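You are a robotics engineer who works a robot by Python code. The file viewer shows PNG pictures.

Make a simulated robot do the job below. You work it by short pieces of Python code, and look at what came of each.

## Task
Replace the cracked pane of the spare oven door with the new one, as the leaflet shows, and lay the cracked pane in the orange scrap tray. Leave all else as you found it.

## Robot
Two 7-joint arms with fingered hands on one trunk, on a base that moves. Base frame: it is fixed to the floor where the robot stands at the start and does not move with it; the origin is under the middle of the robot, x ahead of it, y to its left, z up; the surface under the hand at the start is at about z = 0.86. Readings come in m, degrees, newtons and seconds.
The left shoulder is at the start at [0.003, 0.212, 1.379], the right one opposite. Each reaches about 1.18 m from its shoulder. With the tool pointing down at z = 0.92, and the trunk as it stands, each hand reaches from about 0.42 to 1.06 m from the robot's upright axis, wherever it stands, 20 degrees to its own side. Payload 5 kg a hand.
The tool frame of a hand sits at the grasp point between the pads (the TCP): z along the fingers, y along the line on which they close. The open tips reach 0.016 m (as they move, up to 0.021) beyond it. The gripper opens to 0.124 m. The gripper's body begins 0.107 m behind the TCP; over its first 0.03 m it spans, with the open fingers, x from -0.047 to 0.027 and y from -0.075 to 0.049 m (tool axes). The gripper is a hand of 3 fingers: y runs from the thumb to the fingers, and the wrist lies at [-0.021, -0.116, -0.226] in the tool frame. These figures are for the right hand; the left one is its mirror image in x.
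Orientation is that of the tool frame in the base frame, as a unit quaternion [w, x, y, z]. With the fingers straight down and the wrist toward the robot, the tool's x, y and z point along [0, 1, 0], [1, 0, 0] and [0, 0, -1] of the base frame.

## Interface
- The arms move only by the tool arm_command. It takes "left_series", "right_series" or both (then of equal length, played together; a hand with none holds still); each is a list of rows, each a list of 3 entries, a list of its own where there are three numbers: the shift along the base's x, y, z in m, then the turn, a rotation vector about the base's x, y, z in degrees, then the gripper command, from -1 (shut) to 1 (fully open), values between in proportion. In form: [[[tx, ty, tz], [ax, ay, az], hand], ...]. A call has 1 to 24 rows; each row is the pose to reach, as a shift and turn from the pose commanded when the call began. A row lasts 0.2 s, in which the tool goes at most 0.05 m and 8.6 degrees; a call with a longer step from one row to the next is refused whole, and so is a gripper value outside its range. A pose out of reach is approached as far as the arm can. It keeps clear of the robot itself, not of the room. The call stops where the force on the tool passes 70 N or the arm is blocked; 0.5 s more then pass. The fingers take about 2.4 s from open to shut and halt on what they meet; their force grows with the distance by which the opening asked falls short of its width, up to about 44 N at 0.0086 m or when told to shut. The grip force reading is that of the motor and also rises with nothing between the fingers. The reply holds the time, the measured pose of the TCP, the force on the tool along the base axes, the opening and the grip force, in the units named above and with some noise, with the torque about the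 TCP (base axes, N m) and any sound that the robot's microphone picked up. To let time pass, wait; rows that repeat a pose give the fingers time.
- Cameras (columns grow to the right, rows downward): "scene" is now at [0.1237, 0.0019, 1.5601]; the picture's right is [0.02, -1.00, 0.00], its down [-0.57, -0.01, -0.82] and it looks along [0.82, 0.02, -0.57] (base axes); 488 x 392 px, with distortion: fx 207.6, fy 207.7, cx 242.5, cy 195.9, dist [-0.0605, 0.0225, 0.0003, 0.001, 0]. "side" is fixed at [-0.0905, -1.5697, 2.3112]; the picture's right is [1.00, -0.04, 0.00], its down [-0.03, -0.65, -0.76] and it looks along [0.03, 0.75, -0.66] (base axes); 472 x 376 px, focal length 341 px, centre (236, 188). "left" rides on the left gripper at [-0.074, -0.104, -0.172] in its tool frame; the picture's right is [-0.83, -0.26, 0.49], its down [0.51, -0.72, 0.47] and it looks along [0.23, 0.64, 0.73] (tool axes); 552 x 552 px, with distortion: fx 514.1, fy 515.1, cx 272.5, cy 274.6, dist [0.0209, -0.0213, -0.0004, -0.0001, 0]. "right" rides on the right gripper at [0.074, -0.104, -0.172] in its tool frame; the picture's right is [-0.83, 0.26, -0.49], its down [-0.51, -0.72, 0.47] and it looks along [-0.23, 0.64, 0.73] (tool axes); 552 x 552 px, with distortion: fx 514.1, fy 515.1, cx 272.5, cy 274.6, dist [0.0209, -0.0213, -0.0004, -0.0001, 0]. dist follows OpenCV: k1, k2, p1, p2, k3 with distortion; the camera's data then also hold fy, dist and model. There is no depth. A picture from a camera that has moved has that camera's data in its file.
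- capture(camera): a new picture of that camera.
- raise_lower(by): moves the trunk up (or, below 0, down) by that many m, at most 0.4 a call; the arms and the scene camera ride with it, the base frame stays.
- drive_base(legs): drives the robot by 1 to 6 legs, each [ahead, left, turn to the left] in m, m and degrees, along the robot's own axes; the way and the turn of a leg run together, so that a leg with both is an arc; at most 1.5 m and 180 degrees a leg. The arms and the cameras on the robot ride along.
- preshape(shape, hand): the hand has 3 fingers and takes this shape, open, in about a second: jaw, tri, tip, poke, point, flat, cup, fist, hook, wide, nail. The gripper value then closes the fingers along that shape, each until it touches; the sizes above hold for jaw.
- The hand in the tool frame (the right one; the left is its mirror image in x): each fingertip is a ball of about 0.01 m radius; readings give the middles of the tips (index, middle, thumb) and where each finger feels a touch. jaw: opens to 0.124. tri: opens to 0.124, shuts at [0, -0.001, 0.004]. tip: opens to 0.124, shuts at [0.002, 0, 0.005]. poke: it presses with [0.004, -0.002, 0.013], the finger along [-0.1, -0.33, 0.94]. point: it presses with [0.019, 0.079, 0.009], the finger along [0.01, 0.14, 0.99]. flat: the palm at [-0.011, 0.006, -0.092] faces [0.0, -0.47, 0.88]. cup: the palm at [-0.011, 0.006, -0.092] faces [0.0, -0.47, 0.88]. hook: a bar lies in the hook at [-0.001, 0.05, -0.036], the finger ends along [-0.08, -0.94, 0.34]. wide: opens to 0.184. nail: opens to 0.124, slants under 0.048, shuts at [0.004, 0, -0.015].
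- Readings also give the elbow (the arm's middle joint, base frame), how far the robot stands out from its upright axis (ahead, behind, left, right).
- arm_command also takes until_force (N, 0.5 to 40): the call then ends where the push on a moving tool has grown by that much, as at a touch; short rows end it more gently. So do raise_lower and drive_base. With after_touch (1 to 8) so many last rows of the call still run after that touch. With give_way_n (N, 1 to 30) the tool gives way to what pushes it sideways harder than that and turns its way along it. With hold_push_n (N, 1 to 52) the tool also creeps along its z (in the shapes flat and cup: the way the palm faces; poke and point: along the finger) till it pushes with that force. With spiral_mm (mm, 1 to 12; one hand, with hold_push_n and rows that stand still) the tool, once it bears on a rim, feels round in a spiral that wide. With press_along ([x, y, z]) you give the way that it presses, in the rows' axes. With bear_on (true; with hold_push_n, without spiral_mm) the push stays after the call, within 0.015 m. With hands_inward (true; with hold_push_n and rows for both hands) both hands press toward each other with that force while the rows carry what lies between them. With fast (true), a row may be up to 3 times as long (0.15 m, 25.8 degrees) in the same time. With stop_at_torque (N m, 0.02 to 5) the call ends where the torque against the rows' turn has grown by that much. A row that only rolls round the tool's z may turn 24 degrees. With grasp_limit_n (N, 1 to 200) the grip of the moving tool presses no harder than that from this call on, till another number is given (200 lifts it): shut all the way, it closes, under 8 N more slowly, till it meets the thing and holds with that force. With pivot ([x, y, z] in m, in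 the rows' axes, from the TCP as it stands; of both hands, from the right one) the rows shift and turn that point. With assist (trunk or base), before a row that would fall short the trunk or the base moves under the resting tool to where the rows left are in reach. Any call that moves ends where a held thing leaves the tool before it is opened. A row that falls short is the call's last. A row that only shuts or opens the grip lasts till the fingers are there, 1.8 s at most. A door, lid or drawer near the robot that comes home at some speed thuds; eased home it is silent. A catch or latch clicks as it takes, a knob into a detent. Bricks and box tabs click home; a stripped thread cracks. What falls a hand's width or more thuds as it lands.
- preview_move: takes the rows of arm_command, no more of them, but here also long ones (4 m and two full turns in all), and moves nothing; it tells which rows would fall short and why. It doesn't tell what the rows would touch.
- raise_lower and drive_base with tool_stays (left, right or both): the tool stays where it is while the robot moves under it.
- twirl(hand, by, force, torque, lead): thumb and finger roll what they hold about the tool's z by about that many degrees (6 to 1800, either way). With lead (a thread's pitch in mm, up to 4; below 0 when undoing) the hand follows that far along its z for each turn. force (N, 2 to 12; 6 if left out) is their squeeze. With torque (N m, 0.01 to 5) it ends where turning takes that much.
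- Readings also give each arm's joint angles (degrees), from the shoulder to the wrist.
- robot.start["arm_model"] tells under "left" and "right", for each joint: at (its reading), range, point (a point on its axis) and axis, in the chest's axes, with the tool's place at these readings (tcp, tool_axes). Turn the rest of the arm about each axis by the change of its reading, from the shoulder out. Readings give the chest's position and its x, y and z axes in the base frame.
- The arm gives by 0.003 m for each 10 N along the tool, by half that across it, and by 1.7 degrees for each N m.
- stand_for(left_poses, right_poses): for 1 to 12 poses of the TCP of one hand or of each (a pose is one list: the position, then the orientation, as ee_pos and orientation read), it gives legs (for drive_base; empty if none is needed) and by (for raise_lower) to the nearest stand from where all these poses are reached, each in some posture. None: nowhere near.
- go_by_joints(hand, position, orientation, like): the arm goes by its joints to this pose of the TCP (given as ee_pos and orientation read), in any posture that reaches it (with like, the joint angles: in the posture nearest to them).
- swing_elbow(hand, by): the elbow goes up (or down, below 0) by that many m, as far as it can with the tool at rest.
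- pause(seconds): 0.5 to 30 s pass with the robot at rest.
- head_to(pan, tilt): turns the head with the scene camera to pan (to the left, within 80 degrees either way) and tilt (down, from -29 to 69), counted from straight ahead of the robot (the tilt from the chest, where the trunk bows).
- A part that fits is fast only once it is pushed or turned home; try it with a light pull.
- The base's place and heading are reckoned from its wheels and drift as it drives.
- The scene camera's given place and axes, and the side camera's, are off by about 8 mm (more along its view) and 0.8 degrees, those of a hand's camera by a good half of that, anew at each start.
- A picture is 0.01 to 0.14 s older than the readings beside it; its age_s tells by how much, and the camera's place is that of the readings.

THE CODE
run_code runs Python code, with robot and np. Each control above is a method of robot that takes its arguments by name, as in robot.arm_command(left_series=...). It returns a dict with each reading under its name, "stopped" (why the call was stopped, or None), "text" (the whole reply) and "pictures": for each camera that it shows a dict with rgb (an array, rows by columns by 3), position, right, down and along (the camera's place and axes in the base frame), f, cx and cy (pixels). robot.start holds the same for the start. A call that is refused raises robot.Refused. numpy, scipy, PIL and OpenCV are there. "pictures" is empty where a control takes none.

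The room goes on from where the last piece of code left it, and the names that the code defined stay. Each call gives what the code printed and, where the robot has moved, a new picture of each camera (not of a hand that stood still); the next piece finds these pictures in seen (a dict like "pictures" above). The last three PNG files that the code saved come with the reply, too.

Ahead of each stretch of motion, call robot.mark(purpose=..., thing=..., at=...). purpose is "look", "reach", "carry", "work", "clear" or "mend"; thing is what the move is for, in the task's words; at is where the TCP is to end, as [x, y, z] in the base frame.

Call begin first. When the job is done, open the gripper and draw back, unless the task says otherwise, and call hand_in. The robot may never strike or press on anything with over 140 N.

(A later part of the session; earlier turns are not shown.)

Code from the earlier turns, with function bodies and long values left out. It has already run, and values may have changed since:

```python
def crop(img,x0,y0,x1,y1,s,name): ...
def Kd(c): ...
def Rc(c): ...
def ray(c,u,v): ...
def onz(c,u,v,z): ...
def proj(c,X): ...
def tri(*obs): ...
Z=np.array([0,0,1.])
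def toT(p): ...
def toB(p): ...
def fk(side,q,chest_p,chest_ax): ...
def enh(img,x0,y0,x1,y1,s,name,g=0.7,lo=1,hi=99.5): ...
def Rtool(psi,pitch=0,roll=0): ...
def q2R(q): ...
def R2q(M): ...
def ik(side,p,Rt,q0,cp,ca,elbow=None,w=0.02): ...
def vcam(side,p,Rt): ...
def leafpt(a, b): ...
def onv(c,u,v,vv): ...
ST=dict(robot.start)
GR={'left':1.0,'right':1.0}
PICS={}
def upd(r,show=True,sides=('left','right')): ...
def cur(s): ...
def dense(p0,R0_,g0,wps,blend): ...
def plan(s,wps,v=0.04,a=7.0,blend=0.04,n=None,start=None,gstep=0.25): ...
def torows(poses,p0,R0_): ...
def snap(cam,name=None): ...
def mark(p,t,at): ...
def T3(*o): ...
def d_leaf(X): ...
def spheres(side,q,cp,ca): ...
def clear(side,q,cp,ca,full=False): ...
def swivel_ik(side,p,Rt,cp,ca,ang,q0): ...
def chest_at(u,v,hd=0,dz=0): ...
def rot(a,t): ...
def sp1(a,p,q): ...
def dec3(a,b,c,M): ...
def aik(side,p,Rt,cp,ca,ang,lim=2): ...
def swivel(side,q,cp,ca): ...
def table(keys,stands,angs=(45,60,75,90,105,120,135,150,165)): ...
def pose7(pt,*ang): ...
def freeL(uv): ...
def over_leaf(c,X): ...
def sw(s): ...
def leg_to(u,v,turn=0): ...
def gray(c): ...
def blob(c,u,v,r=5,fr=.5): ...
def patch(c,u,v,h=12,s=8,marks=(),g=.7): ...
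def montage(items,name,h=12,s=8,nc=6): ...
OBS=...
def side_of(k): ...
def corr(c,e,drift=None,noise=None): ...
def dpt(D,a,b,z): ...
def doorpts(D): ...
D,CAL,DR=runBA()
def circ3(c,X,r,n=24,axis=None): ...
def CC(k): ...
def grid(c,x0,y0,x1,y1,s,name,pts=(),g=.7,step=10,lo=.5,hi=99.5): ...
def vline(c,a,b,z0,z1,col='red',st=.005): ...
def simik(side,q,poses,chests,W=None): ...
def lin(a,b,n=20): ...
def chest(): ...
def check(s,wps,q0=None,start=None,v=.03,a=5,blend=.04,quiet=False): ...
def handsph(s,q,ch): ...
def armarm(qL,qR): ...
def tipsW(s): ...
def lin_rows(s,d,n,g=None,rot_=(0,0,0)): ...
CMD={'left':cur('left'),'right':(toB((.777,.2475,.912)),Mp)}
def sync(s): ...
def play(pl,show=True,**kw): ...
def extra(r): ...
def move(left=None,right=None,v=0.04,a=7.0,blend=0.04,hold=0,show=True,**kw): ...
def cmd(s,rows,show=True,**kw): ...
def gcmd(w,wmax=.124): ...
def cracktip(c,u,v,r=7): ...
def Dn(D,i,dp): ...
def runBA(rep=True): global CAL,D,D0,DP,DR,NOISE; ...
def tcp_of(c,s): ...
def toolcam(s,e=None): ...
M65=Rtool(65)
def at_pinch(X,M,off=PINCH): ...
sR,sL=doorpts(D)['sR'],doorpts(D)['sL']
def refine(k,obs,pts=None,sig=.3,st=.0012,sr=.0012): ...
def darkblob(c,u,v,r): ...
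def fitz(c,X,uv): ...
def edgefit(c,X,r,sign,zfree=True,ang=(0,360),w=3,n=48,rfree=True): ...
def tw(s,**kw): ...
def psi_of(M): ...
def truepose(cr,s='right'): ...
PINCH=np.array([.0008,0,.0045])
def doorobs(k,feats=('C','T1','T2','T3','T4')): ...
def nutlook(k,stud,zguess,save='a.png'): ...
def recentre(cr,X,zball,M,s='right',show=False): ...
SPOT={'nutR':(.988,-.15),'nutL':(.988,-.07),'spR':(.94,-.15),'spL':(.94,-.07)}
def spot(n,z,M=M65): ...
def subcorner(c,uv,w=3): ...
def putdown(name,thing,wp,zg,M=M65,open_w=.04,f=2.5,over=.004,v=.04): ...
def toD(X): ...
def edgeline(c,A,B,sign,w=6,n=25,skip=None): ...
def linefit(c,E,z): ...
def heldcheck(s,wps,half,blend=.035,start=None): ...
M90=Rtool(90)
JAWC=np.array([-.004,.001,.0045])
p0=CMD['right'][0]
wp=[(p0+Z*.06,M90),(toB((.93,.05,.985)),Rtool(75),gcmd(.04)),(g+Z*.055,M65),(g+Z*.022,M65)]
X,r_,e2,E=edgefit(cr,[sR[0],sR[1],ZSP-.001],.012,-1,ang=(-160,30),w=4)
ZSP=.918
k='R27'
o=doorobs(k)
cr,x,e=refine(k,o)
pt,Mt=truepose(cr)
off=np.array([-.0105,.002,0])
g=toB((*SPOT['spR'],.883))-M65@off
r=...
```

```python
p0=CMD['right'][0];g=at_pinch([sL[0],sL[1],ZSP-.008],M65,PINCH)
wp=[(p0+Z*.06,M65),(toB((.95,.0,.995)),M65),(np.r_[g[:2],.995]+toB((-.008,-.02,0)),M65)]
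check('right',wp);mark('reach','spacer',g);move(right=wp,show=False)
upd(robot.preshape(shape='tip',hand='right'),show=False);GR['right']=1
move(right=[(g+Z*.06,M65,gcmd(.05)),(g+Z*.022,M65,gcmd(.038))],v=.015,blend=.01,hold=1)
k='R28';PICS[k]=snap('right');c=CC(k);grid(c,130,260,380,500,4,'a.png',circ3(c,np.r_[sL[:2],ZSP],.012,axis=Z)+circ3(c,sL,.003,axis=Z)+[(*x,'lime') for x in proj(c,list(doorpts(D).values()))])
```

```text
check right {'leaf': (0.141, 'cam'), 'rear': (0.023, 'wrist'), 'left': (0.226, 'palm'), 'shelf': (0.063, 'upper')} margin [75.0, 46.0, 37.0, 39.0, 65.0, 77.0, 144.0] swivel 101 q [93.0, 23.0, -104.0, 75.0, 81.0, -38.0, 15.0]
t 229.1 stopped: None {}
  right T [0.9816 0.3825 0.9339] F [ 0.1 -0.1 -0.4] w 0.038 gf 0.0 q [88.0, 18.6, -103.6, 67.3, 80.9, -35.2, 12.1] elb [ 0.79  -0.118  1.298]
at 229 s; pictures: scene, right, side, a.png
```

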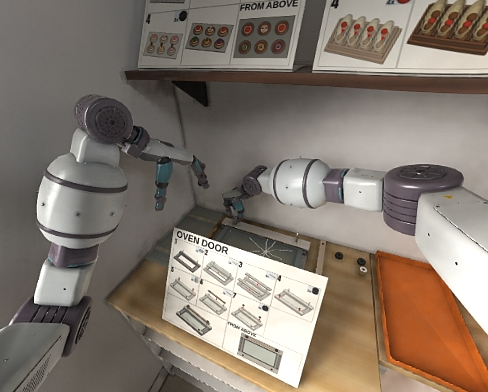

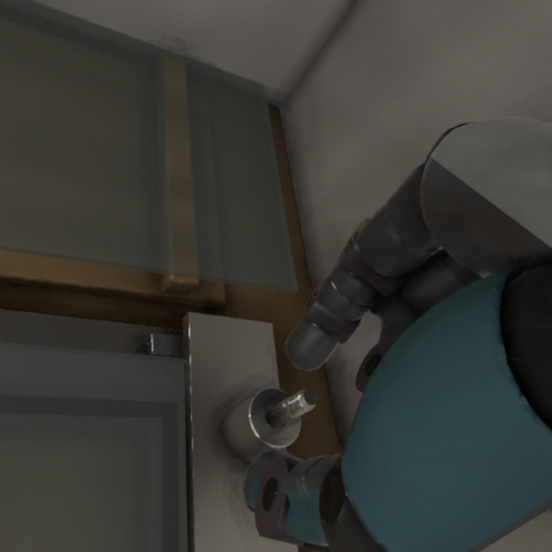

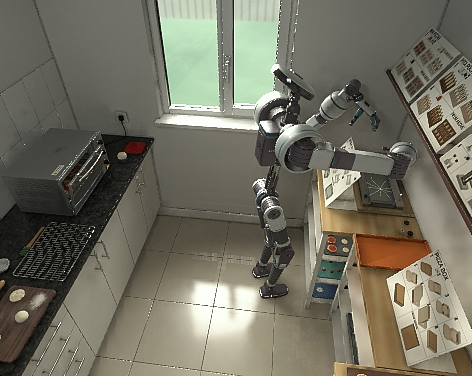

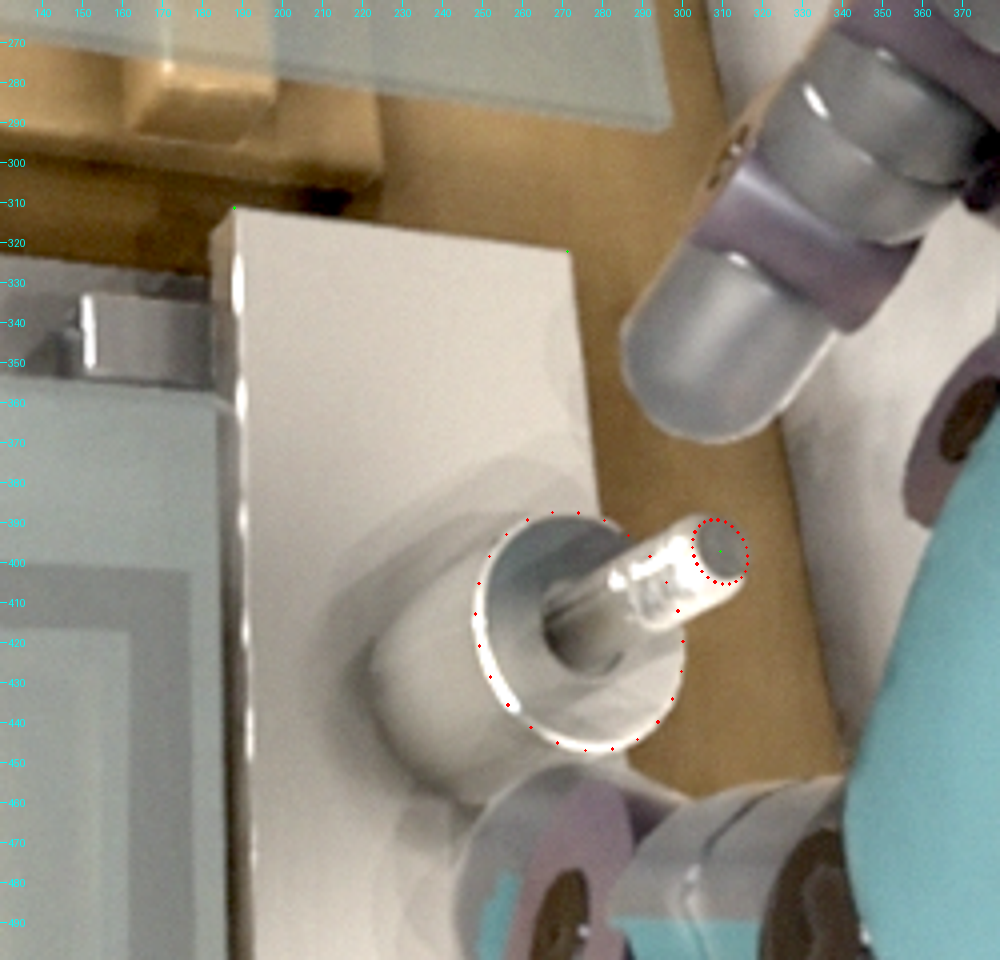

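```python
pt,Mt=truepose(CC('R28'));print(toT(pt-CMD['right'][0]));CMD['right']=(pt,M65)
mark('reach','spacer',g);move(right=[(g,M65,gcmd(.036))],v=.012,show=False)
r=cmd('right',[[[0,0,0],[0,0,0],-1]]*3,grasp_limit_n=10);print(r['right_fingertips']);PICS['R29']=snap('right')
mark('carry','spacer',g+Z*.06)
r=cmd('right',lin_rows('right',Z*.056,8),until_force=8);PICS['R30']=snap('right')
if not r['stopped'] and r['right_grip_width']>.015:
    p0=CMD['right'][0];g=spot('spL',.883)
    r=putdown('spL','spacer',[(p0+Z*.02+toB((-.03,-.04,0)),M65),(toB((.935,.05,.99)),M65),(np.r_[g[:2],.95],M65),(g+Z*.007,M65)],.883,open_w=.04,f=2)
    montage([(k,PICS[k],305,405) for k in('R29','R30','Rput_spL','Rrel_spL')],'a.png',h=60,s=2.5,nc=4)
```

```text
[ 0.0012  0.0009 -0.0022]
t 232.4 stopped: None {}
  right T [0.9796 0.3831 0.9159] F [-0.1  1.3  0. ] w 0.0174 gf 10.2 q [86.9, 18.1, -104.6, 66.4, 80.6, -33.7, 12.1] elb [ 0.785 -0.112  1.291]
  extra {'left_mean force': [0.13, -0.08, -0.06], 'right_mean force': [0.33, 0.25, 0.02], 'right_touch': [[0.0017, 0.0124, 0.0054], None, [0.0012, -0.0106, 0.0039]]}
[[0.0023, 0.0187, 0.0053], [-0.0127, -0.0043, -0.0638], [-0.0001, -0.0175, 0.0039]]
t 235.1 stopped: None {}
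  right T [0.9803 0.3814 0.9714] F [-0.9 -0.4 -0.3] w 0.0173 gf 9.9 q [90.7, 19.7, -103.4, 69.9, 81.8, -37.2, 13.1] elb [ 0.79  -0.126  1.321]
  extra {'right_touch': [[0.0006, 0.0126, 0.0049], None, [0.0004, -0.0105, 0.004]]}
check right {'leaf': (0.122, 'cam'), 'rear': (0.024, 'wrist'), 'left': (0.218, 'palm'), 'shelf': (0.063, 'upper')} margin [74.0, 45.0, 35.0, 39.0, 73.0, 78.0, 151.0] swivel 109 q [88.0, 67.0, -112.0, 100.0, 91.0, -25.0, -15.0]
t 238.6 stopped: None {}
  right T [ 0.9406 -0.0769  0.8926] F [ 0.2 -0.5 -0.2] w 0.0172 gf 10.1 q [87.7, 67.4, -111.1, 100.1, 90.2, -25.4, -14.4] elb [ 0.673 -0.498  1.335]
  extra {'right_touch': [[0.0025, 0.0124, 0.0048], None, [0.0008, -0.0097, 0.0043]]}
t 240.3 stopped: stopped in row 5 (right hand): the force on the tool changed by as much as was asked; the commanded pose now lies on the row's line, as far along as the tool got {}
  right T [ 0.939  -0.0765  0.8838] F [0.1 0.8 0.8] w 0.0173 gf 10.2 q [86.8, 67.1, -111.0, 99.6, 89.9, -24.6, -14.4] elb [ 0.675 -0.496  1.325]
  extra {'right_touch': [[0.0026, 0.0123, 0.0046], None, [0.0019, -0.0102, 0.0039]]}
at 243 s; pictures: scene, right, side, a.png
```

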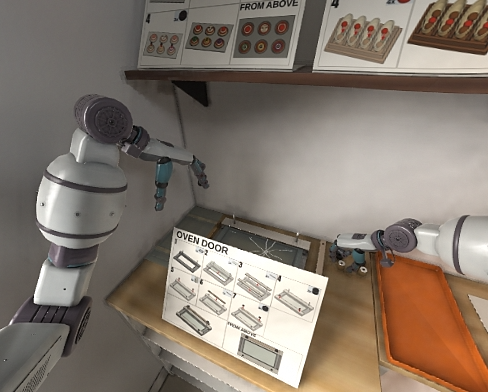

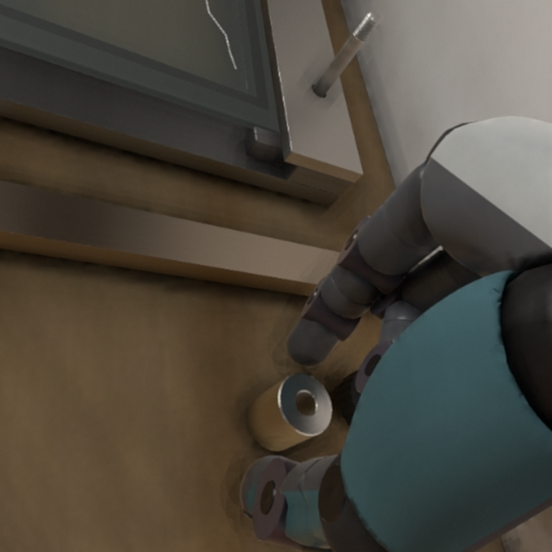

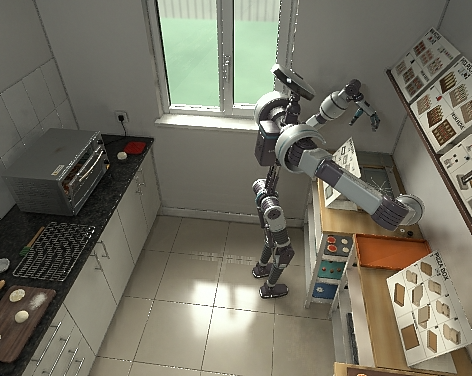

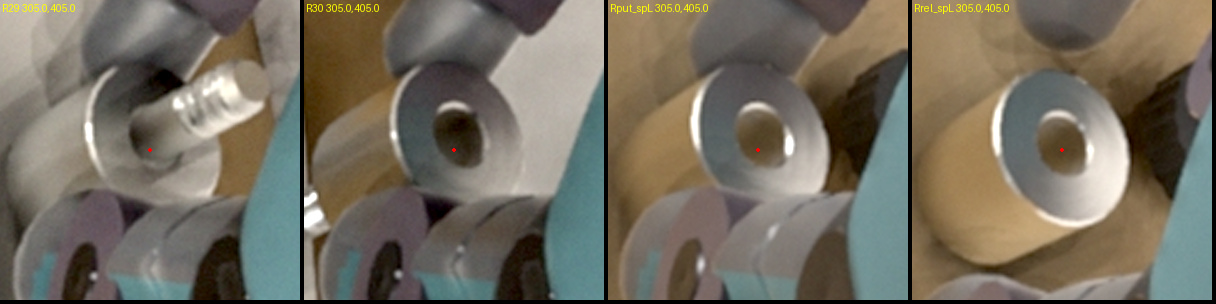

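```python
k='Rrel_handle';c=PICS[k]
o=dict(C=(388.5,113),T1=cracktip(c,368,0+14) if False else None)
o=dict(C=(388.5,113.3),T2=cracktip(c,453,86.5),T3=cracktip(c,353.5,165),fRf=(68.5,109),fRb=(176.5,180))
cr,x,e=refine(k,o);print(x,e)
a=D['uf']+D['ub'];zs=D['zstrip']
pts=[(*x,'lime') for x in proj(cr,list(doorpts(D).values()))]
for z,r_ in((zs,.0085),(zs+.012,.0085)):pts+=circ3(cr,dpt(D,a,-.14,z),r_,axis=Z)
grid(cr,40,10,240,210,6,'a.png',pts,g=.55)
k='L22';cl=CC(k);pts=[]
for z,r_ in((zs,.0085),(zs+.012,.0085)):pts+=circ3(cl,dpt(D,a,.14,z),r_,axis=Z)
grid(cl,385,405,445,465,10,'b.png',pts)
scR,scL=dpt(D,a,-.14,zs),dpt(D,a,.14,zs);print(toT(scR),toT(scL))
for psi in(90,100,110):
    M=Rtool(psi);p0=CMD['right'][0]
    q,e=check('right',[(p0+Z*.06,M65),(toB((.84,.05,.97)),M),(scR+Z*.05,M),(scR+Z*.015,M)])
    q,e=check('right',[(scR+Z*.07,M),(scL+Z*.07,M),(scL+Z*.015,M)],q0=q,start=e);print(armarm(ST['left_joint angles'],q))
```

```text
[-0.0011  0.0014 -0.0022  0.0016 -0.0028  0.0038] 1.029991862573553
[0.7725 0.1061 0.8923] [0.7774 0.3861 0.8923]
check right {'leaf': (0.011, 'cam'), 'rear': (0.064, 'wrist'), 'left': (0.476, 'palm'), 'shelf': (0.104, 'upper')} margin [78.0, 77.0, 35.0, 28.0, 68.0, 79.0, 145.0] swivel 104 q [88.0, 54.0, -112.0, 114.0, 77.0, -30.0, -6.0]
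check right {'leaf': (-0.006, 'cam'), 'rear': (0.166, 'wrist'), 'left': (0.196, 'palm'), 'shelf': (0.084, 'upper')} margin [78.0, 45.0, 36.0, 27.0, 85.0, 79.0, 165.0] swivel 98 q [87.0, 22.0, -106.0, 90.0, 76.0, -33.0, 6.0]
(0.061, 'finger', 'fore')
check right {'leaf': (0.029, 'cam'), 'rear': (0.064, 'wrist'), 'left': (0.475, 'palm'), 'shelf': (0.105, 'upper')} margin [79.0, 76.0, 36.0, 32.0, 58.0, 75.0, 130.0] swivel 103 q [88.0, 53.0, -111.0, 111.0, 92.0, -32.0, -28.0]
check right {'leaf': (0.013, 'cam'), 'rear': (0.146, 'wrist'), 'left': (0.195, 'palm'), 'shelf': (0.08, 'upper')} margin [78.0, 44.0, 37.0, 30.0, 71.0, 79.0, 145.0] swivel 99 q [87.0, 21.0, -106.0, 87.0, 91.0, -34.0, -16.0]
(0.054, 'finger', 'wrist')
check right {'leaf': (0.049, 'cam'), 'rear': (0.064, 'wrist'), 'left': (0.475, 'palm'), 'shelf': (0.108, 'upper')} margin [79.0, 75.0, 36.0, 35.0, 52.0, 69.0, 116.0] swivel 102 q [86.0, 52.0, -108.0, 108.0, 102.0, -37.0, -46.0]
check right {'leaf': (0.034, 'cam'), 'rear': (0.13, 'wrist'), 'left': (0.195, 'palm'), 'shelf': (0.086, 'upper')} margin [79.0, 43.0, 39.0, 33.0, 60.0, 75.0, 127.0] swivel 97 q [86.0, 20.0, -104.0, 83.0, 103.0, -38.0, -35.0]
(0.039, 'finger', 'wrist')
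at 243 s; pictures: a.png, b.png
```

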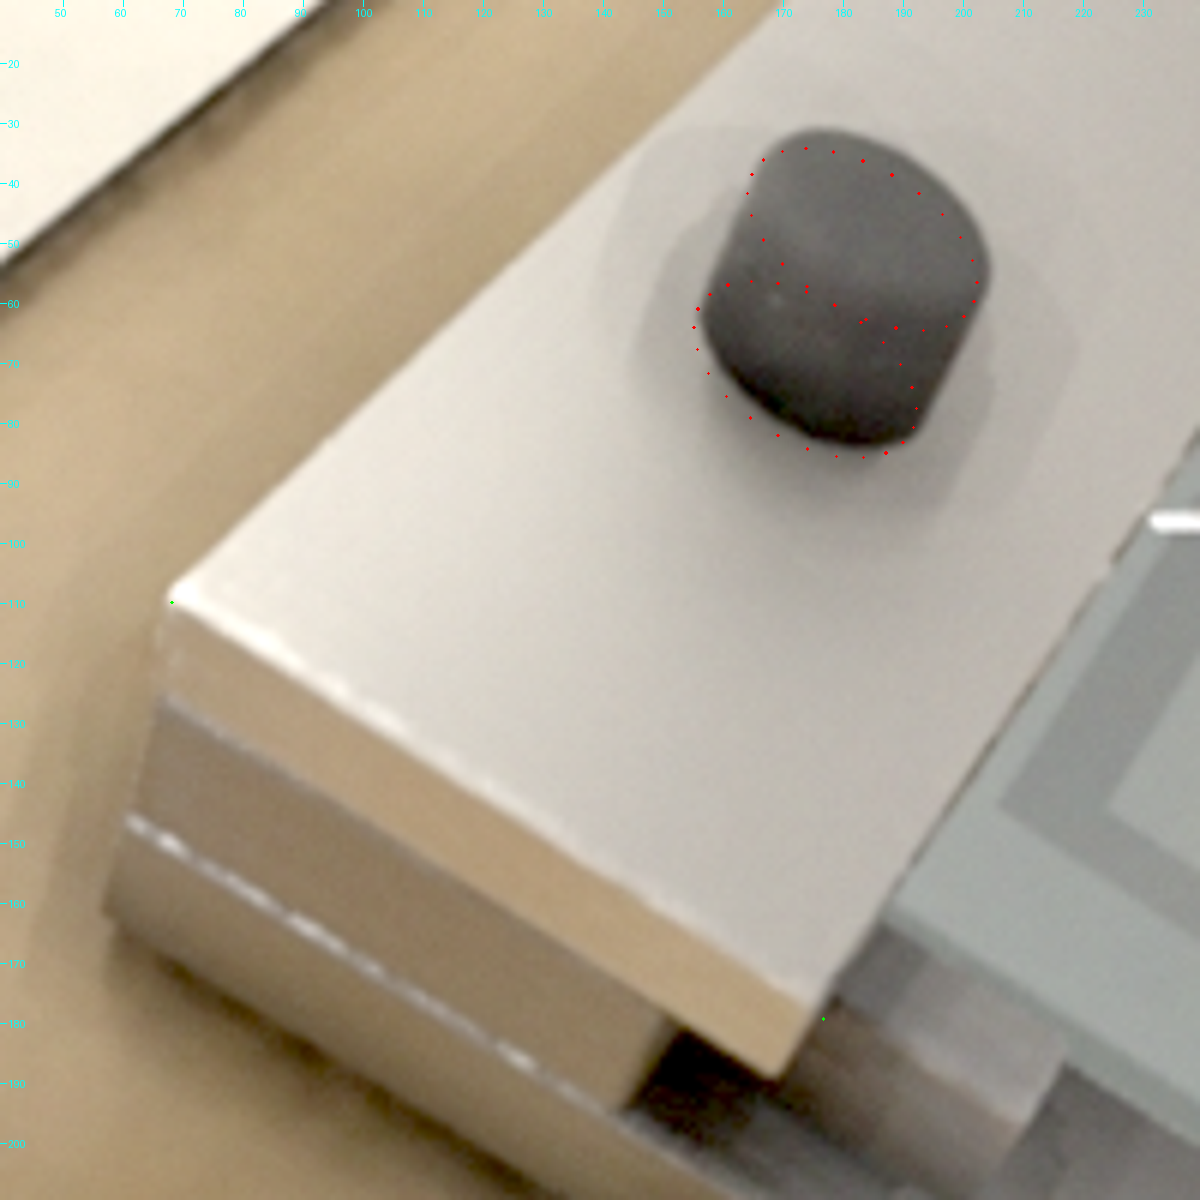

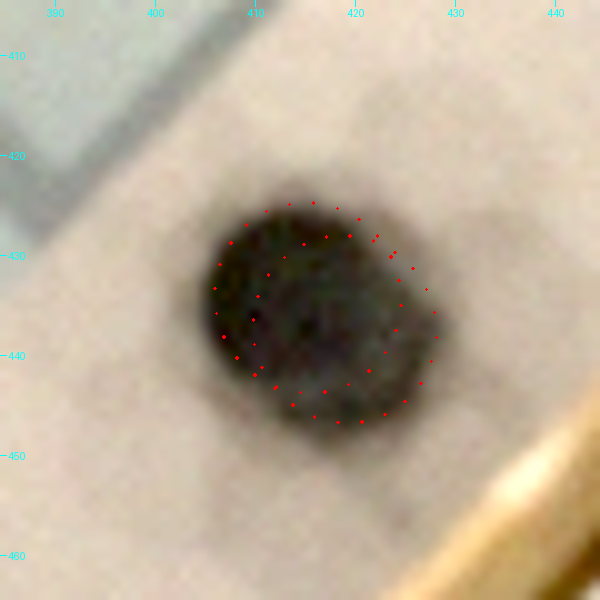

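```python
M105=Rtool(105);p0=CMD['right'][0];g=at_pinch(scR+Z*.0112,M105,PINCH)
wp=[(p0+Z*.06,M65),(toB((.85,.04,.965)),Rtool(100)),(g+Z*.035,M105,gcmd(.03)),(g+Z*.016,M105)]
check('right',wp);mark('reach','thumb screw',g);move(right=wp,blend=.03,hold=1)
k='R31';PICS[k]=snap('right');c=CC(k);pts=[(*x,'lime') for x in proj(c,list(doorpts(D).values()))]
for z,r_ in((0,.0085),(.0125,.0085)):pts+=circ3(c,scR+Z*z,r_,axis=Z)
grid(c,0,0,552,552,2,'a.png',pts,step=20);grid(c,230,350,340,460,8,'b.png',pts)
```

```text
check right {'leaf': (0.034, 'cam'), 'rear': (0.064, 'wrist'), 'left': (0.475, 'palm'), 'shelf': (0.107, 'upper')} margin [79.0, 76.0, 36.0, 33.0, 57.0, 74.0, 127.0] swivel 102 q [88.0, 53.0, -109.0, 111.0, 98.0, -36.0, -37.0]
t 245.4 stopped: None {}
  right T [0.7712 0.1073 0.923 ] F [-0.2  0.3 -0.1] w 0.03 gf 0.0 q [87.6, 53.2, -108.0, 110.9, 97.2, -35.7, -36.0] elb [ 0.738 -0.401  1.316]
at 245 s; pictures: scene, right, side, a.png, b.png
```

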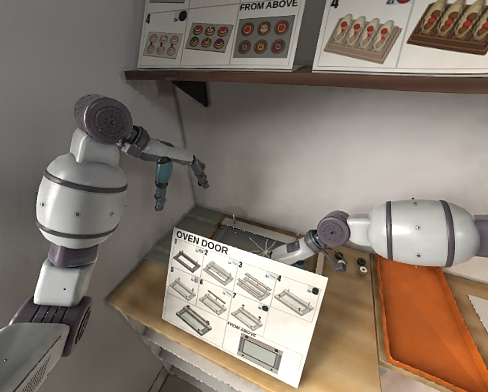

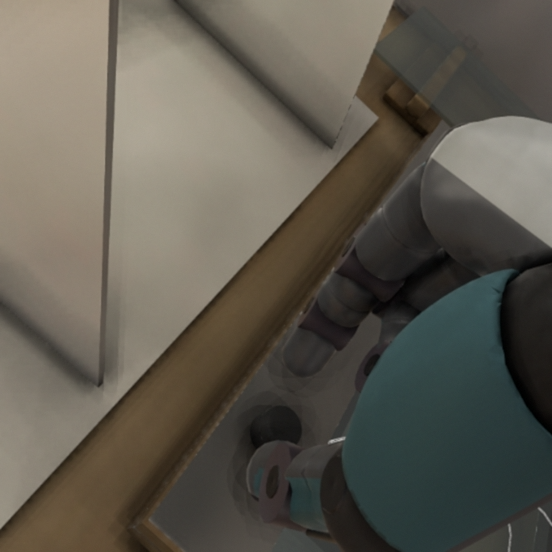

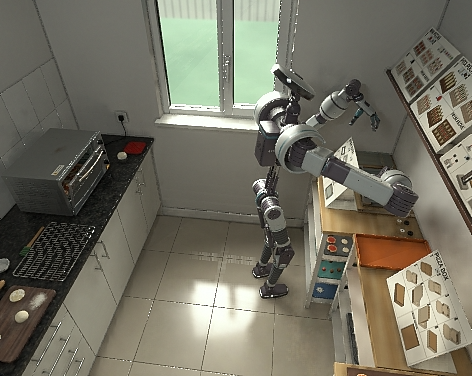

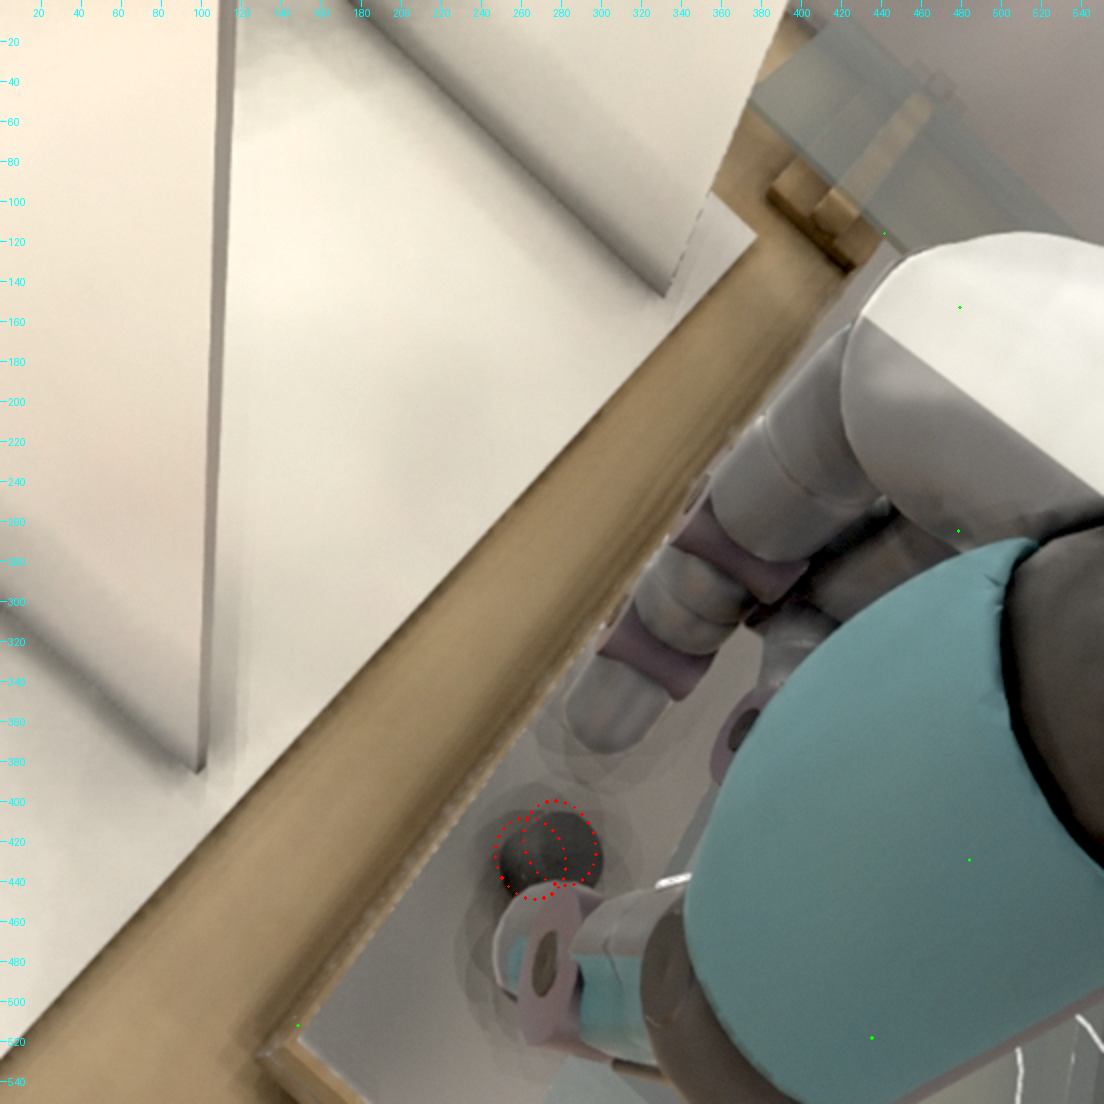

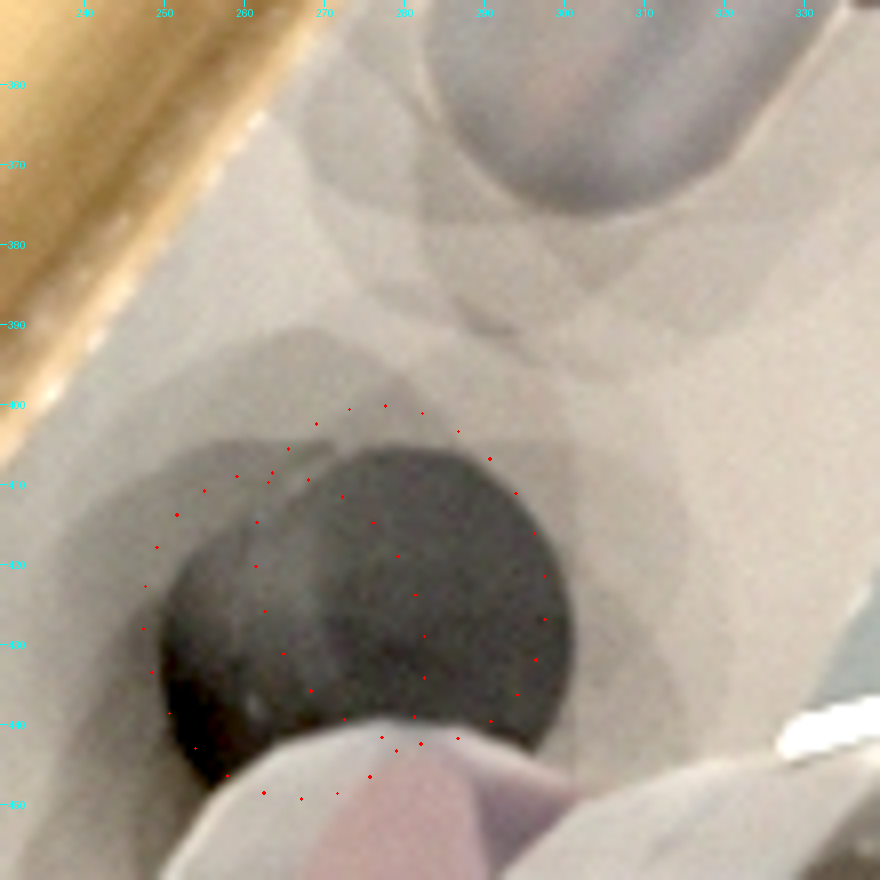

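```python
c=CC('R31');X0=onz(c,282.5,426,D['zstrip']+.0125)
X,r_,e2,E=edgefit(c,X0,.0085,+1,ang=(-40,100),w=3,rfree=False);print(toT(X),e2,toT(X-scR))
Xb,r_,e2,Eb=edgefit(c,np.r_[X[:2],D['zstrip']],.0085,+1,ang=(170,260),w=3,rfree=False);print(toT(Xb),e2)
montage([('',c,280,425,[tuple(x) for x in E]+[(*x,'lime') for x in Eb])],'a.png',h=40,s=8,nc=1)
pt,Mt=truepose(c);print('head in tool',Mt.T@(X-pt), 'corner',toD(onz(c,149.5,519.5,D['zstrip'])),D['uf'],-D['hl'])
l=PICS['L31']=snap('left');print(cracktip(l,412.5,348.5),OBS['L9']['T1'],cracktip(l,492.5,167),OBS['L9']['T4'])
```

```text
[0.7749 0.1055 0.9048] 0.06856882655326829 [ 0.0024 -0.0007  0.0125]
[0.7742 0.105  0.8923] 0.06970776207418199
head in tool [-0.0036 -0.0029  0.0172] corner [-0.2197 -0.1965  0.8923] -0.22137286376446075 -0.19500452200286122
(412.45726102573445, 348.6493987587156) (412.4050996109314, 348.7891848120203) (492.4302205953291, 167.27452299419267) (492.74725431031413, 167.10919911227504)
at 245 s; pictures: a.png
```

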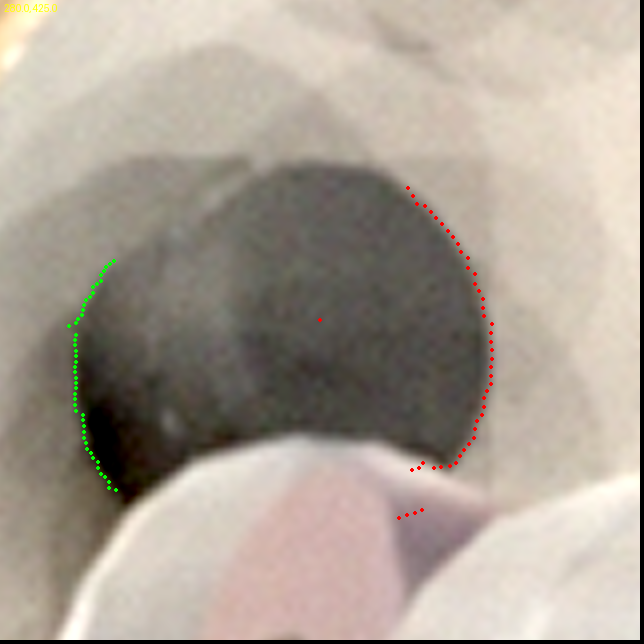

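```python
HEAD=.013
def servo(X,pt,Mt,off=PINCH): 
    d=np.array(X)-(pt+Mt@np.array([off[0],off[1],0]));d[2]=0;return d
d=servo((X+Xb)/2,pt,Mt);mark('reach','thumb screw',CMD['right'][0]+d-Z*.016)
rows=[[d-Z*.003,[0,0,0],gcmd(.028)]]+[[d-Z*(.006+.002*i),[0,0,0],gcmd(.028)] for i in range(9)]
r=cmd('right',rows,until_force=2)
if r['stopped']:
    cmd('right',[[Z*.001,[0,0,0],GR['right']]],show=False)
    mark('work','thumb screw',cur('right')[0]);r=tw('right',by=-720);GR['right']=gcmd(ST['right_grip_width']+.003)
k='R32';PICS[k]=snap('right');c=CC(k);grid(c,230,330,360,460,7,'b.png',[(*x,'yellow') for t in tipsW('right') for x in circ3(c,t,.0095)])
```

```text
t 247.7 stopped: stopped in row 9 (right hand): the force on the tool changed by as much as was asked; the commanded pose now lies on the row's line, as far along as the tool got {}
  right T [0.7756 0.106  0.9101] F [0.1 1.3 0.3] w 0.0295 gf 0.1 q [87.1, 52.9, -108.6, 109.5, 98.1, -34.8, -37.9] elb [ 0.743 -0.397  1.313]
  extra {'right_touch': [[0.0053, 0.0257, 0.0175], None, None]}
t 255.5 stopped: it turns too hard, or the strokes slip, at about 0.08 N m {}
  right T [0.7761 0.105  0.9087] F [ 0.1 -0.6  0.3] w 0.0154 gf 0.0 q [86.3, 53.1, -107.5, 109.5, 97.6, -35.4, -37.8] elb [ 0.739 -0.398  1.31 ]
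  extra {'left_mean force': [0.06, 0.01, 0.03], 'right_mean force': [-0.08, 0.75, 0.78], 'fingers rolled': -74.0, 'strokes': 2}
  tips [[0.0089, 0.0195, 0.0056], [-0.0124, -0.0053, -0.0611], [-0.0069, -0.0173, 0.0034]]
at 256 s; pictures: scene, right, side, b.png
```

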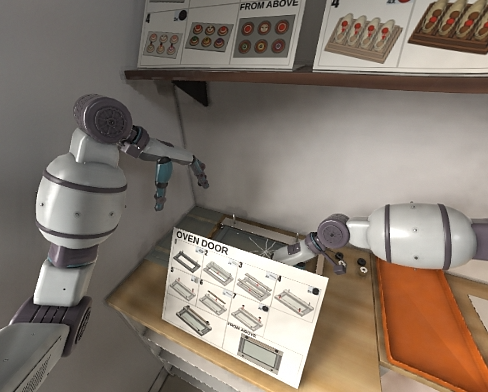

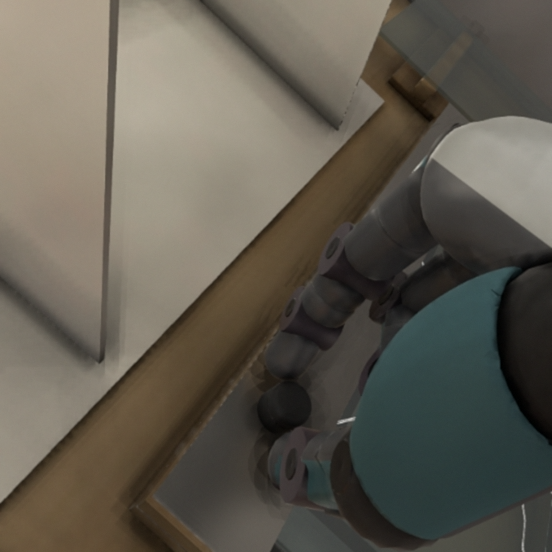

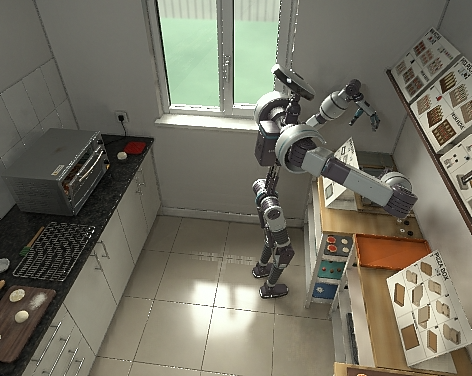

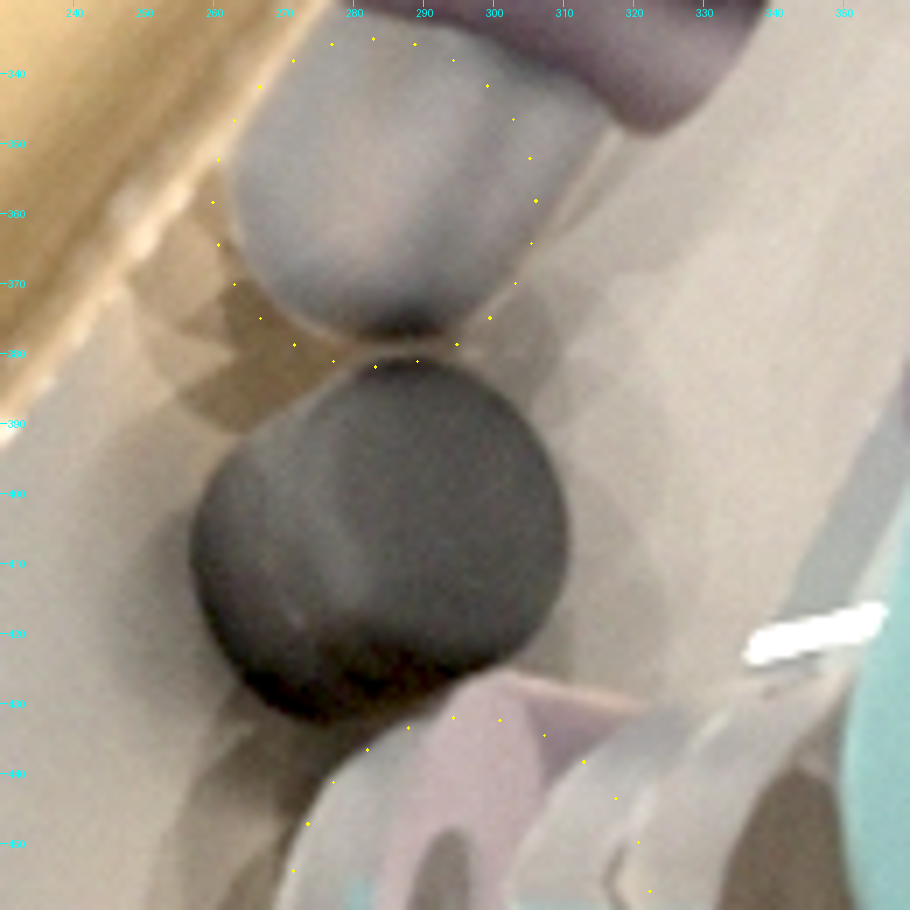

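```python
r=tw('right',by=-720,force=12);GR['right']=gcmd(ST['right_grip_width']+.003)
k='R33';PICS[k]=snap('right');montage([(k,PICS[k],290,405) for k in('R32','R33')],'a.png',h=45,s=6,nc=2)
```

```text
t 274.7 stopped: it turns too hard, or the strokes slip, at about 0.08 N m {}
  right T [0.7759 0.1059 0.9092] F [-0.3 -0.2  0.1] w 0.0122 gf 0.1 q [86.3, 53.1, -107.5, 109.5, 97.6, -35.4, -37.8] elb [ 0.739 -0.398  1.31 ]
  extra {'left_mean force': [0.15, 0.14, -0.05], 'right_mean force': [0.03, 0.97, 1.14], 'fingers rolled': -246.0, 'strokes': 8}
  tips [[0.0062, 0.0188, 0.0053], [-0.0132, -0.0035, -0.061], [-0.0058, -0.0179, 0.0033]]
at 275 s; pictures: scene, right, side, a.png
```

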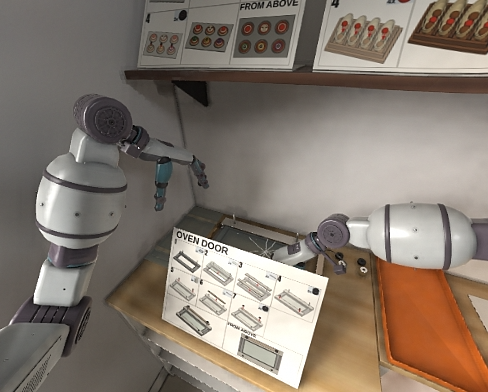

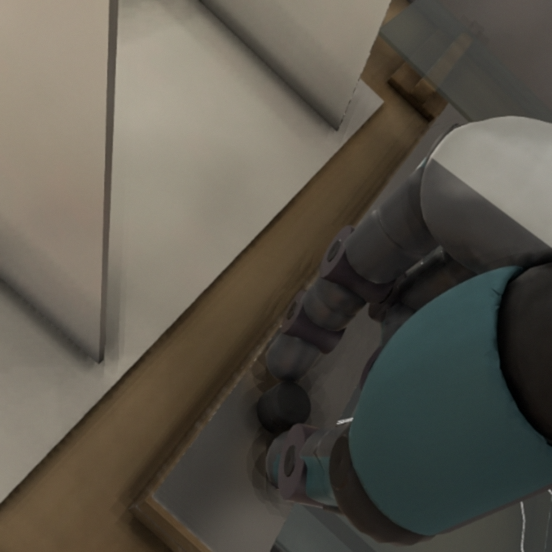

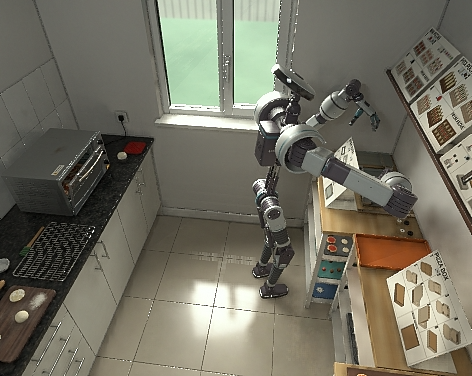

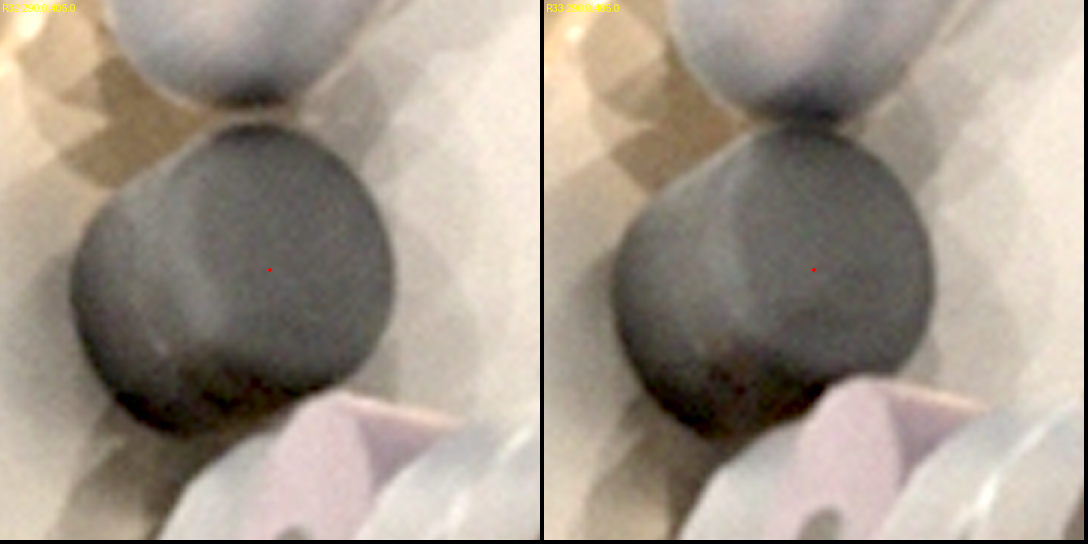

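```python
p0=cur('right')[0];check('right',[(p0,Rtool(135))],start=(p0,M105))
mark('work','thumb screw',p0)
r=cmd('right',[[[0,0,0],[0,0,0],-1]]*3,grasp_limit_n=30);print(r['right_fingertips'],r['right_wrist_torque'])
for i in range(2):
    r=cmd('right',lin_rows('right',(0,0,0),3,rot_=(0,0,15)),stop_at_torque=.8);print(r['right_fingertips'],r['right_wrist_torque'],psi_of(cur('right')[1]))
    if r['stopped']: break
k='R34';PICS[k]=snap('right');montage([(k,PICS[k],290,405) for k in('R33','R34')],'a.png',h=45,s=6,nc=2)
```

```text
check right {'leaf': (0.052, 'cam'), 'rear': (0.102, 'wrist'), 'left': (0.475, 'palm'), 'shelf': (0.124, 'upper')} margin [84.0, 71.0, 40.0, 35.0, 49.0, 60.0, 97.0] swivel 98 q [84.0, 48.0, -102.0, 101.0, 115.0, -55.0, -75.0]
t 276.2 stopped: None {}
  right T [0.7761 0.1055 0.909 ] F [ 2.2 -1.7  1.2] w 0.0121 gf 30.2 q [86.3, 53.1, -107.5, 109.5, 97.6, -35.4, -37.7] elb [ 0.739 -0.398  1.31 ]
  extra {'left_mean force': [0.0, 0.21, 0.08], 'right_mean force': [0.45, -0.4, 0.29], 'right_touch': [[0.0025, 0.0106, 0.0051], None, [0.0001, -0.0071, 0.0035]]}
[[0.0045, 0.0154, 0.0049], [-0.0129, -0.0042, -0.0677], [-0.001, -0.0142, 0.0032]] [0.01, 0.0, -0.03]
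t 277.4 stopped: None {}
  right T [0.7774 0.1053 0.9104] F [ 1.4  1.2 -2.4] w 0.0122 gf 30.2 q [83.8, 51.0, -103.1, 105.0, 108.7, -45.2, -59.4] elb [ 0.745 -0.382  1.294]
  extra {'right_touch': [[0.0036, 0.0107, 0.0046], None, [0.0007, -0.007, 0.0049]]}
[[0.0045, 0.0154, 0.0049], [-0.0128, -0.0011, -0.0706], [-0.0001, -0.0134, 0.0026]] [0.01, -0.04, -0.01] 120.14877294755415
t 278.5 stopped: None {}
  right T [0.7774 0.1057 0.9103] F [ 1.2  3.8 -3.3] w 0.0122 gf 30.1 q [83.4, 47.8, -101.5, 100.7, 114.1, -55.1, -75.0] elb [ 0.753 -0.36   1.288]
  extra {'right_touch': [[0.004, 0.01, 0.0047], None, [0.002, -0.0075, 0.0047]]}
[[0.0045, 0.0159, 0.0045], [-0.0128, -0.0011, -0.0706], [0.0013, -0.014, 0.0031]] [0.01, -0.07, -0.06] 135.16628265752965
at 278 s; pictures: scene, right, side, a.png
```

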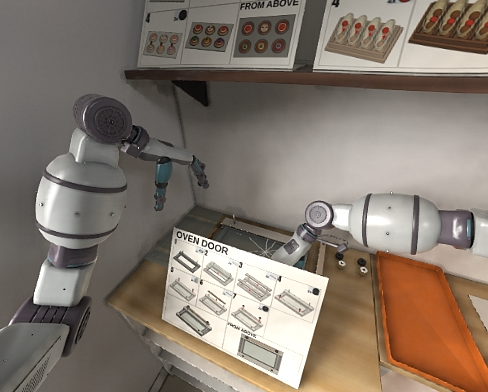

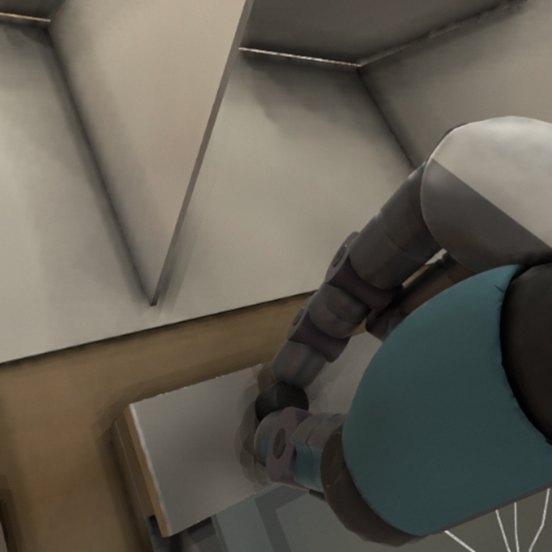

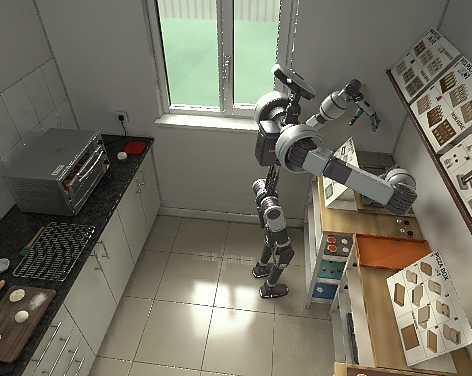

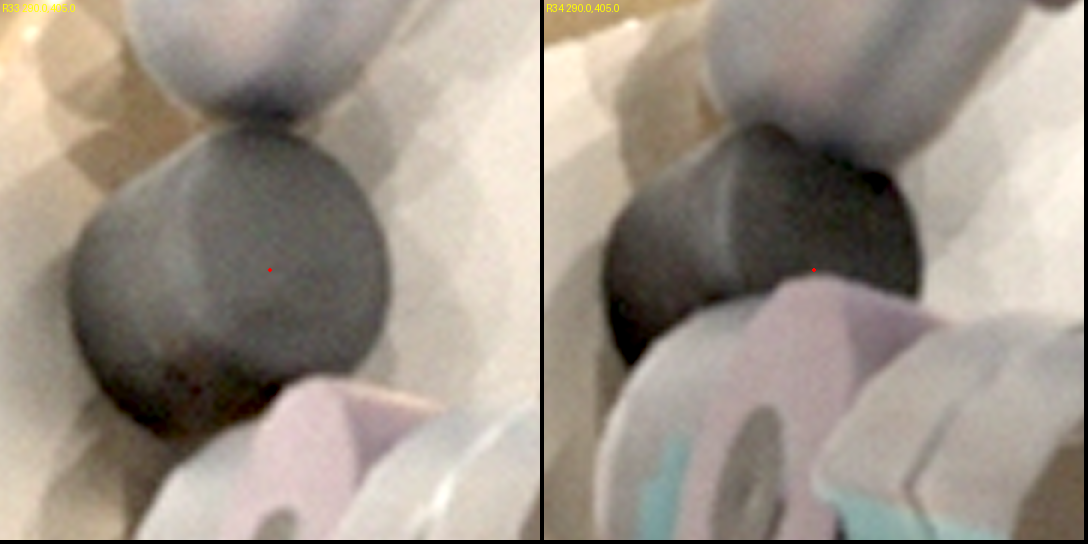

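```python
M135=Rtool(135)
cmd('right',[[[0,0,0],[0,0,0],gcmd(.025)]]*2,show=False)
def headfit(k,guess_uv,z,psi,r=.0085):
    c=CC(k);X,r_,e2,E=edgefit(c,onz(c,*guess_uv,z),r,+1,ang=(psi-125,psi-15),w=4,rfree=False,n=30)
    return c,X,e2,E
def basefit(c,X,z,psi,r=.0085):
    Xb,r_,e2,Eb=edgefit(c,np.r_[X[:2],z],r,+1,ang=(psi+62,psi+160),w=4,rfree=False,n=30);return Xb,e2,Eb
k='R35';PICS[k]=snap('right');c,X,e2,E=headfit(k,(286,405),D['zstrip']+HEAD,135);Xb,e3,Eb=basefit(c,X,D['zstrip'],135);pt,Mt=truepose(c)
print(toT(X),toT(Xb),e2,e3,'in tool',Mt.T@(X-pt),toT(pt))
grid(c,230,340,350,460,7,'a.png',[tuple(x) for x in E]+[(*x,'lime') for x in Eb])
```

```text
[0.774  0.1051 0.9053] [0.7737 0.1048 0.8923] 0.10514118947946727 0.0608806075409838 in tool [0.003  0.0011 0.0036] [0.7769 0.1065 0.9089]
at 281 s; pictures: scene, right, side, a.png
```

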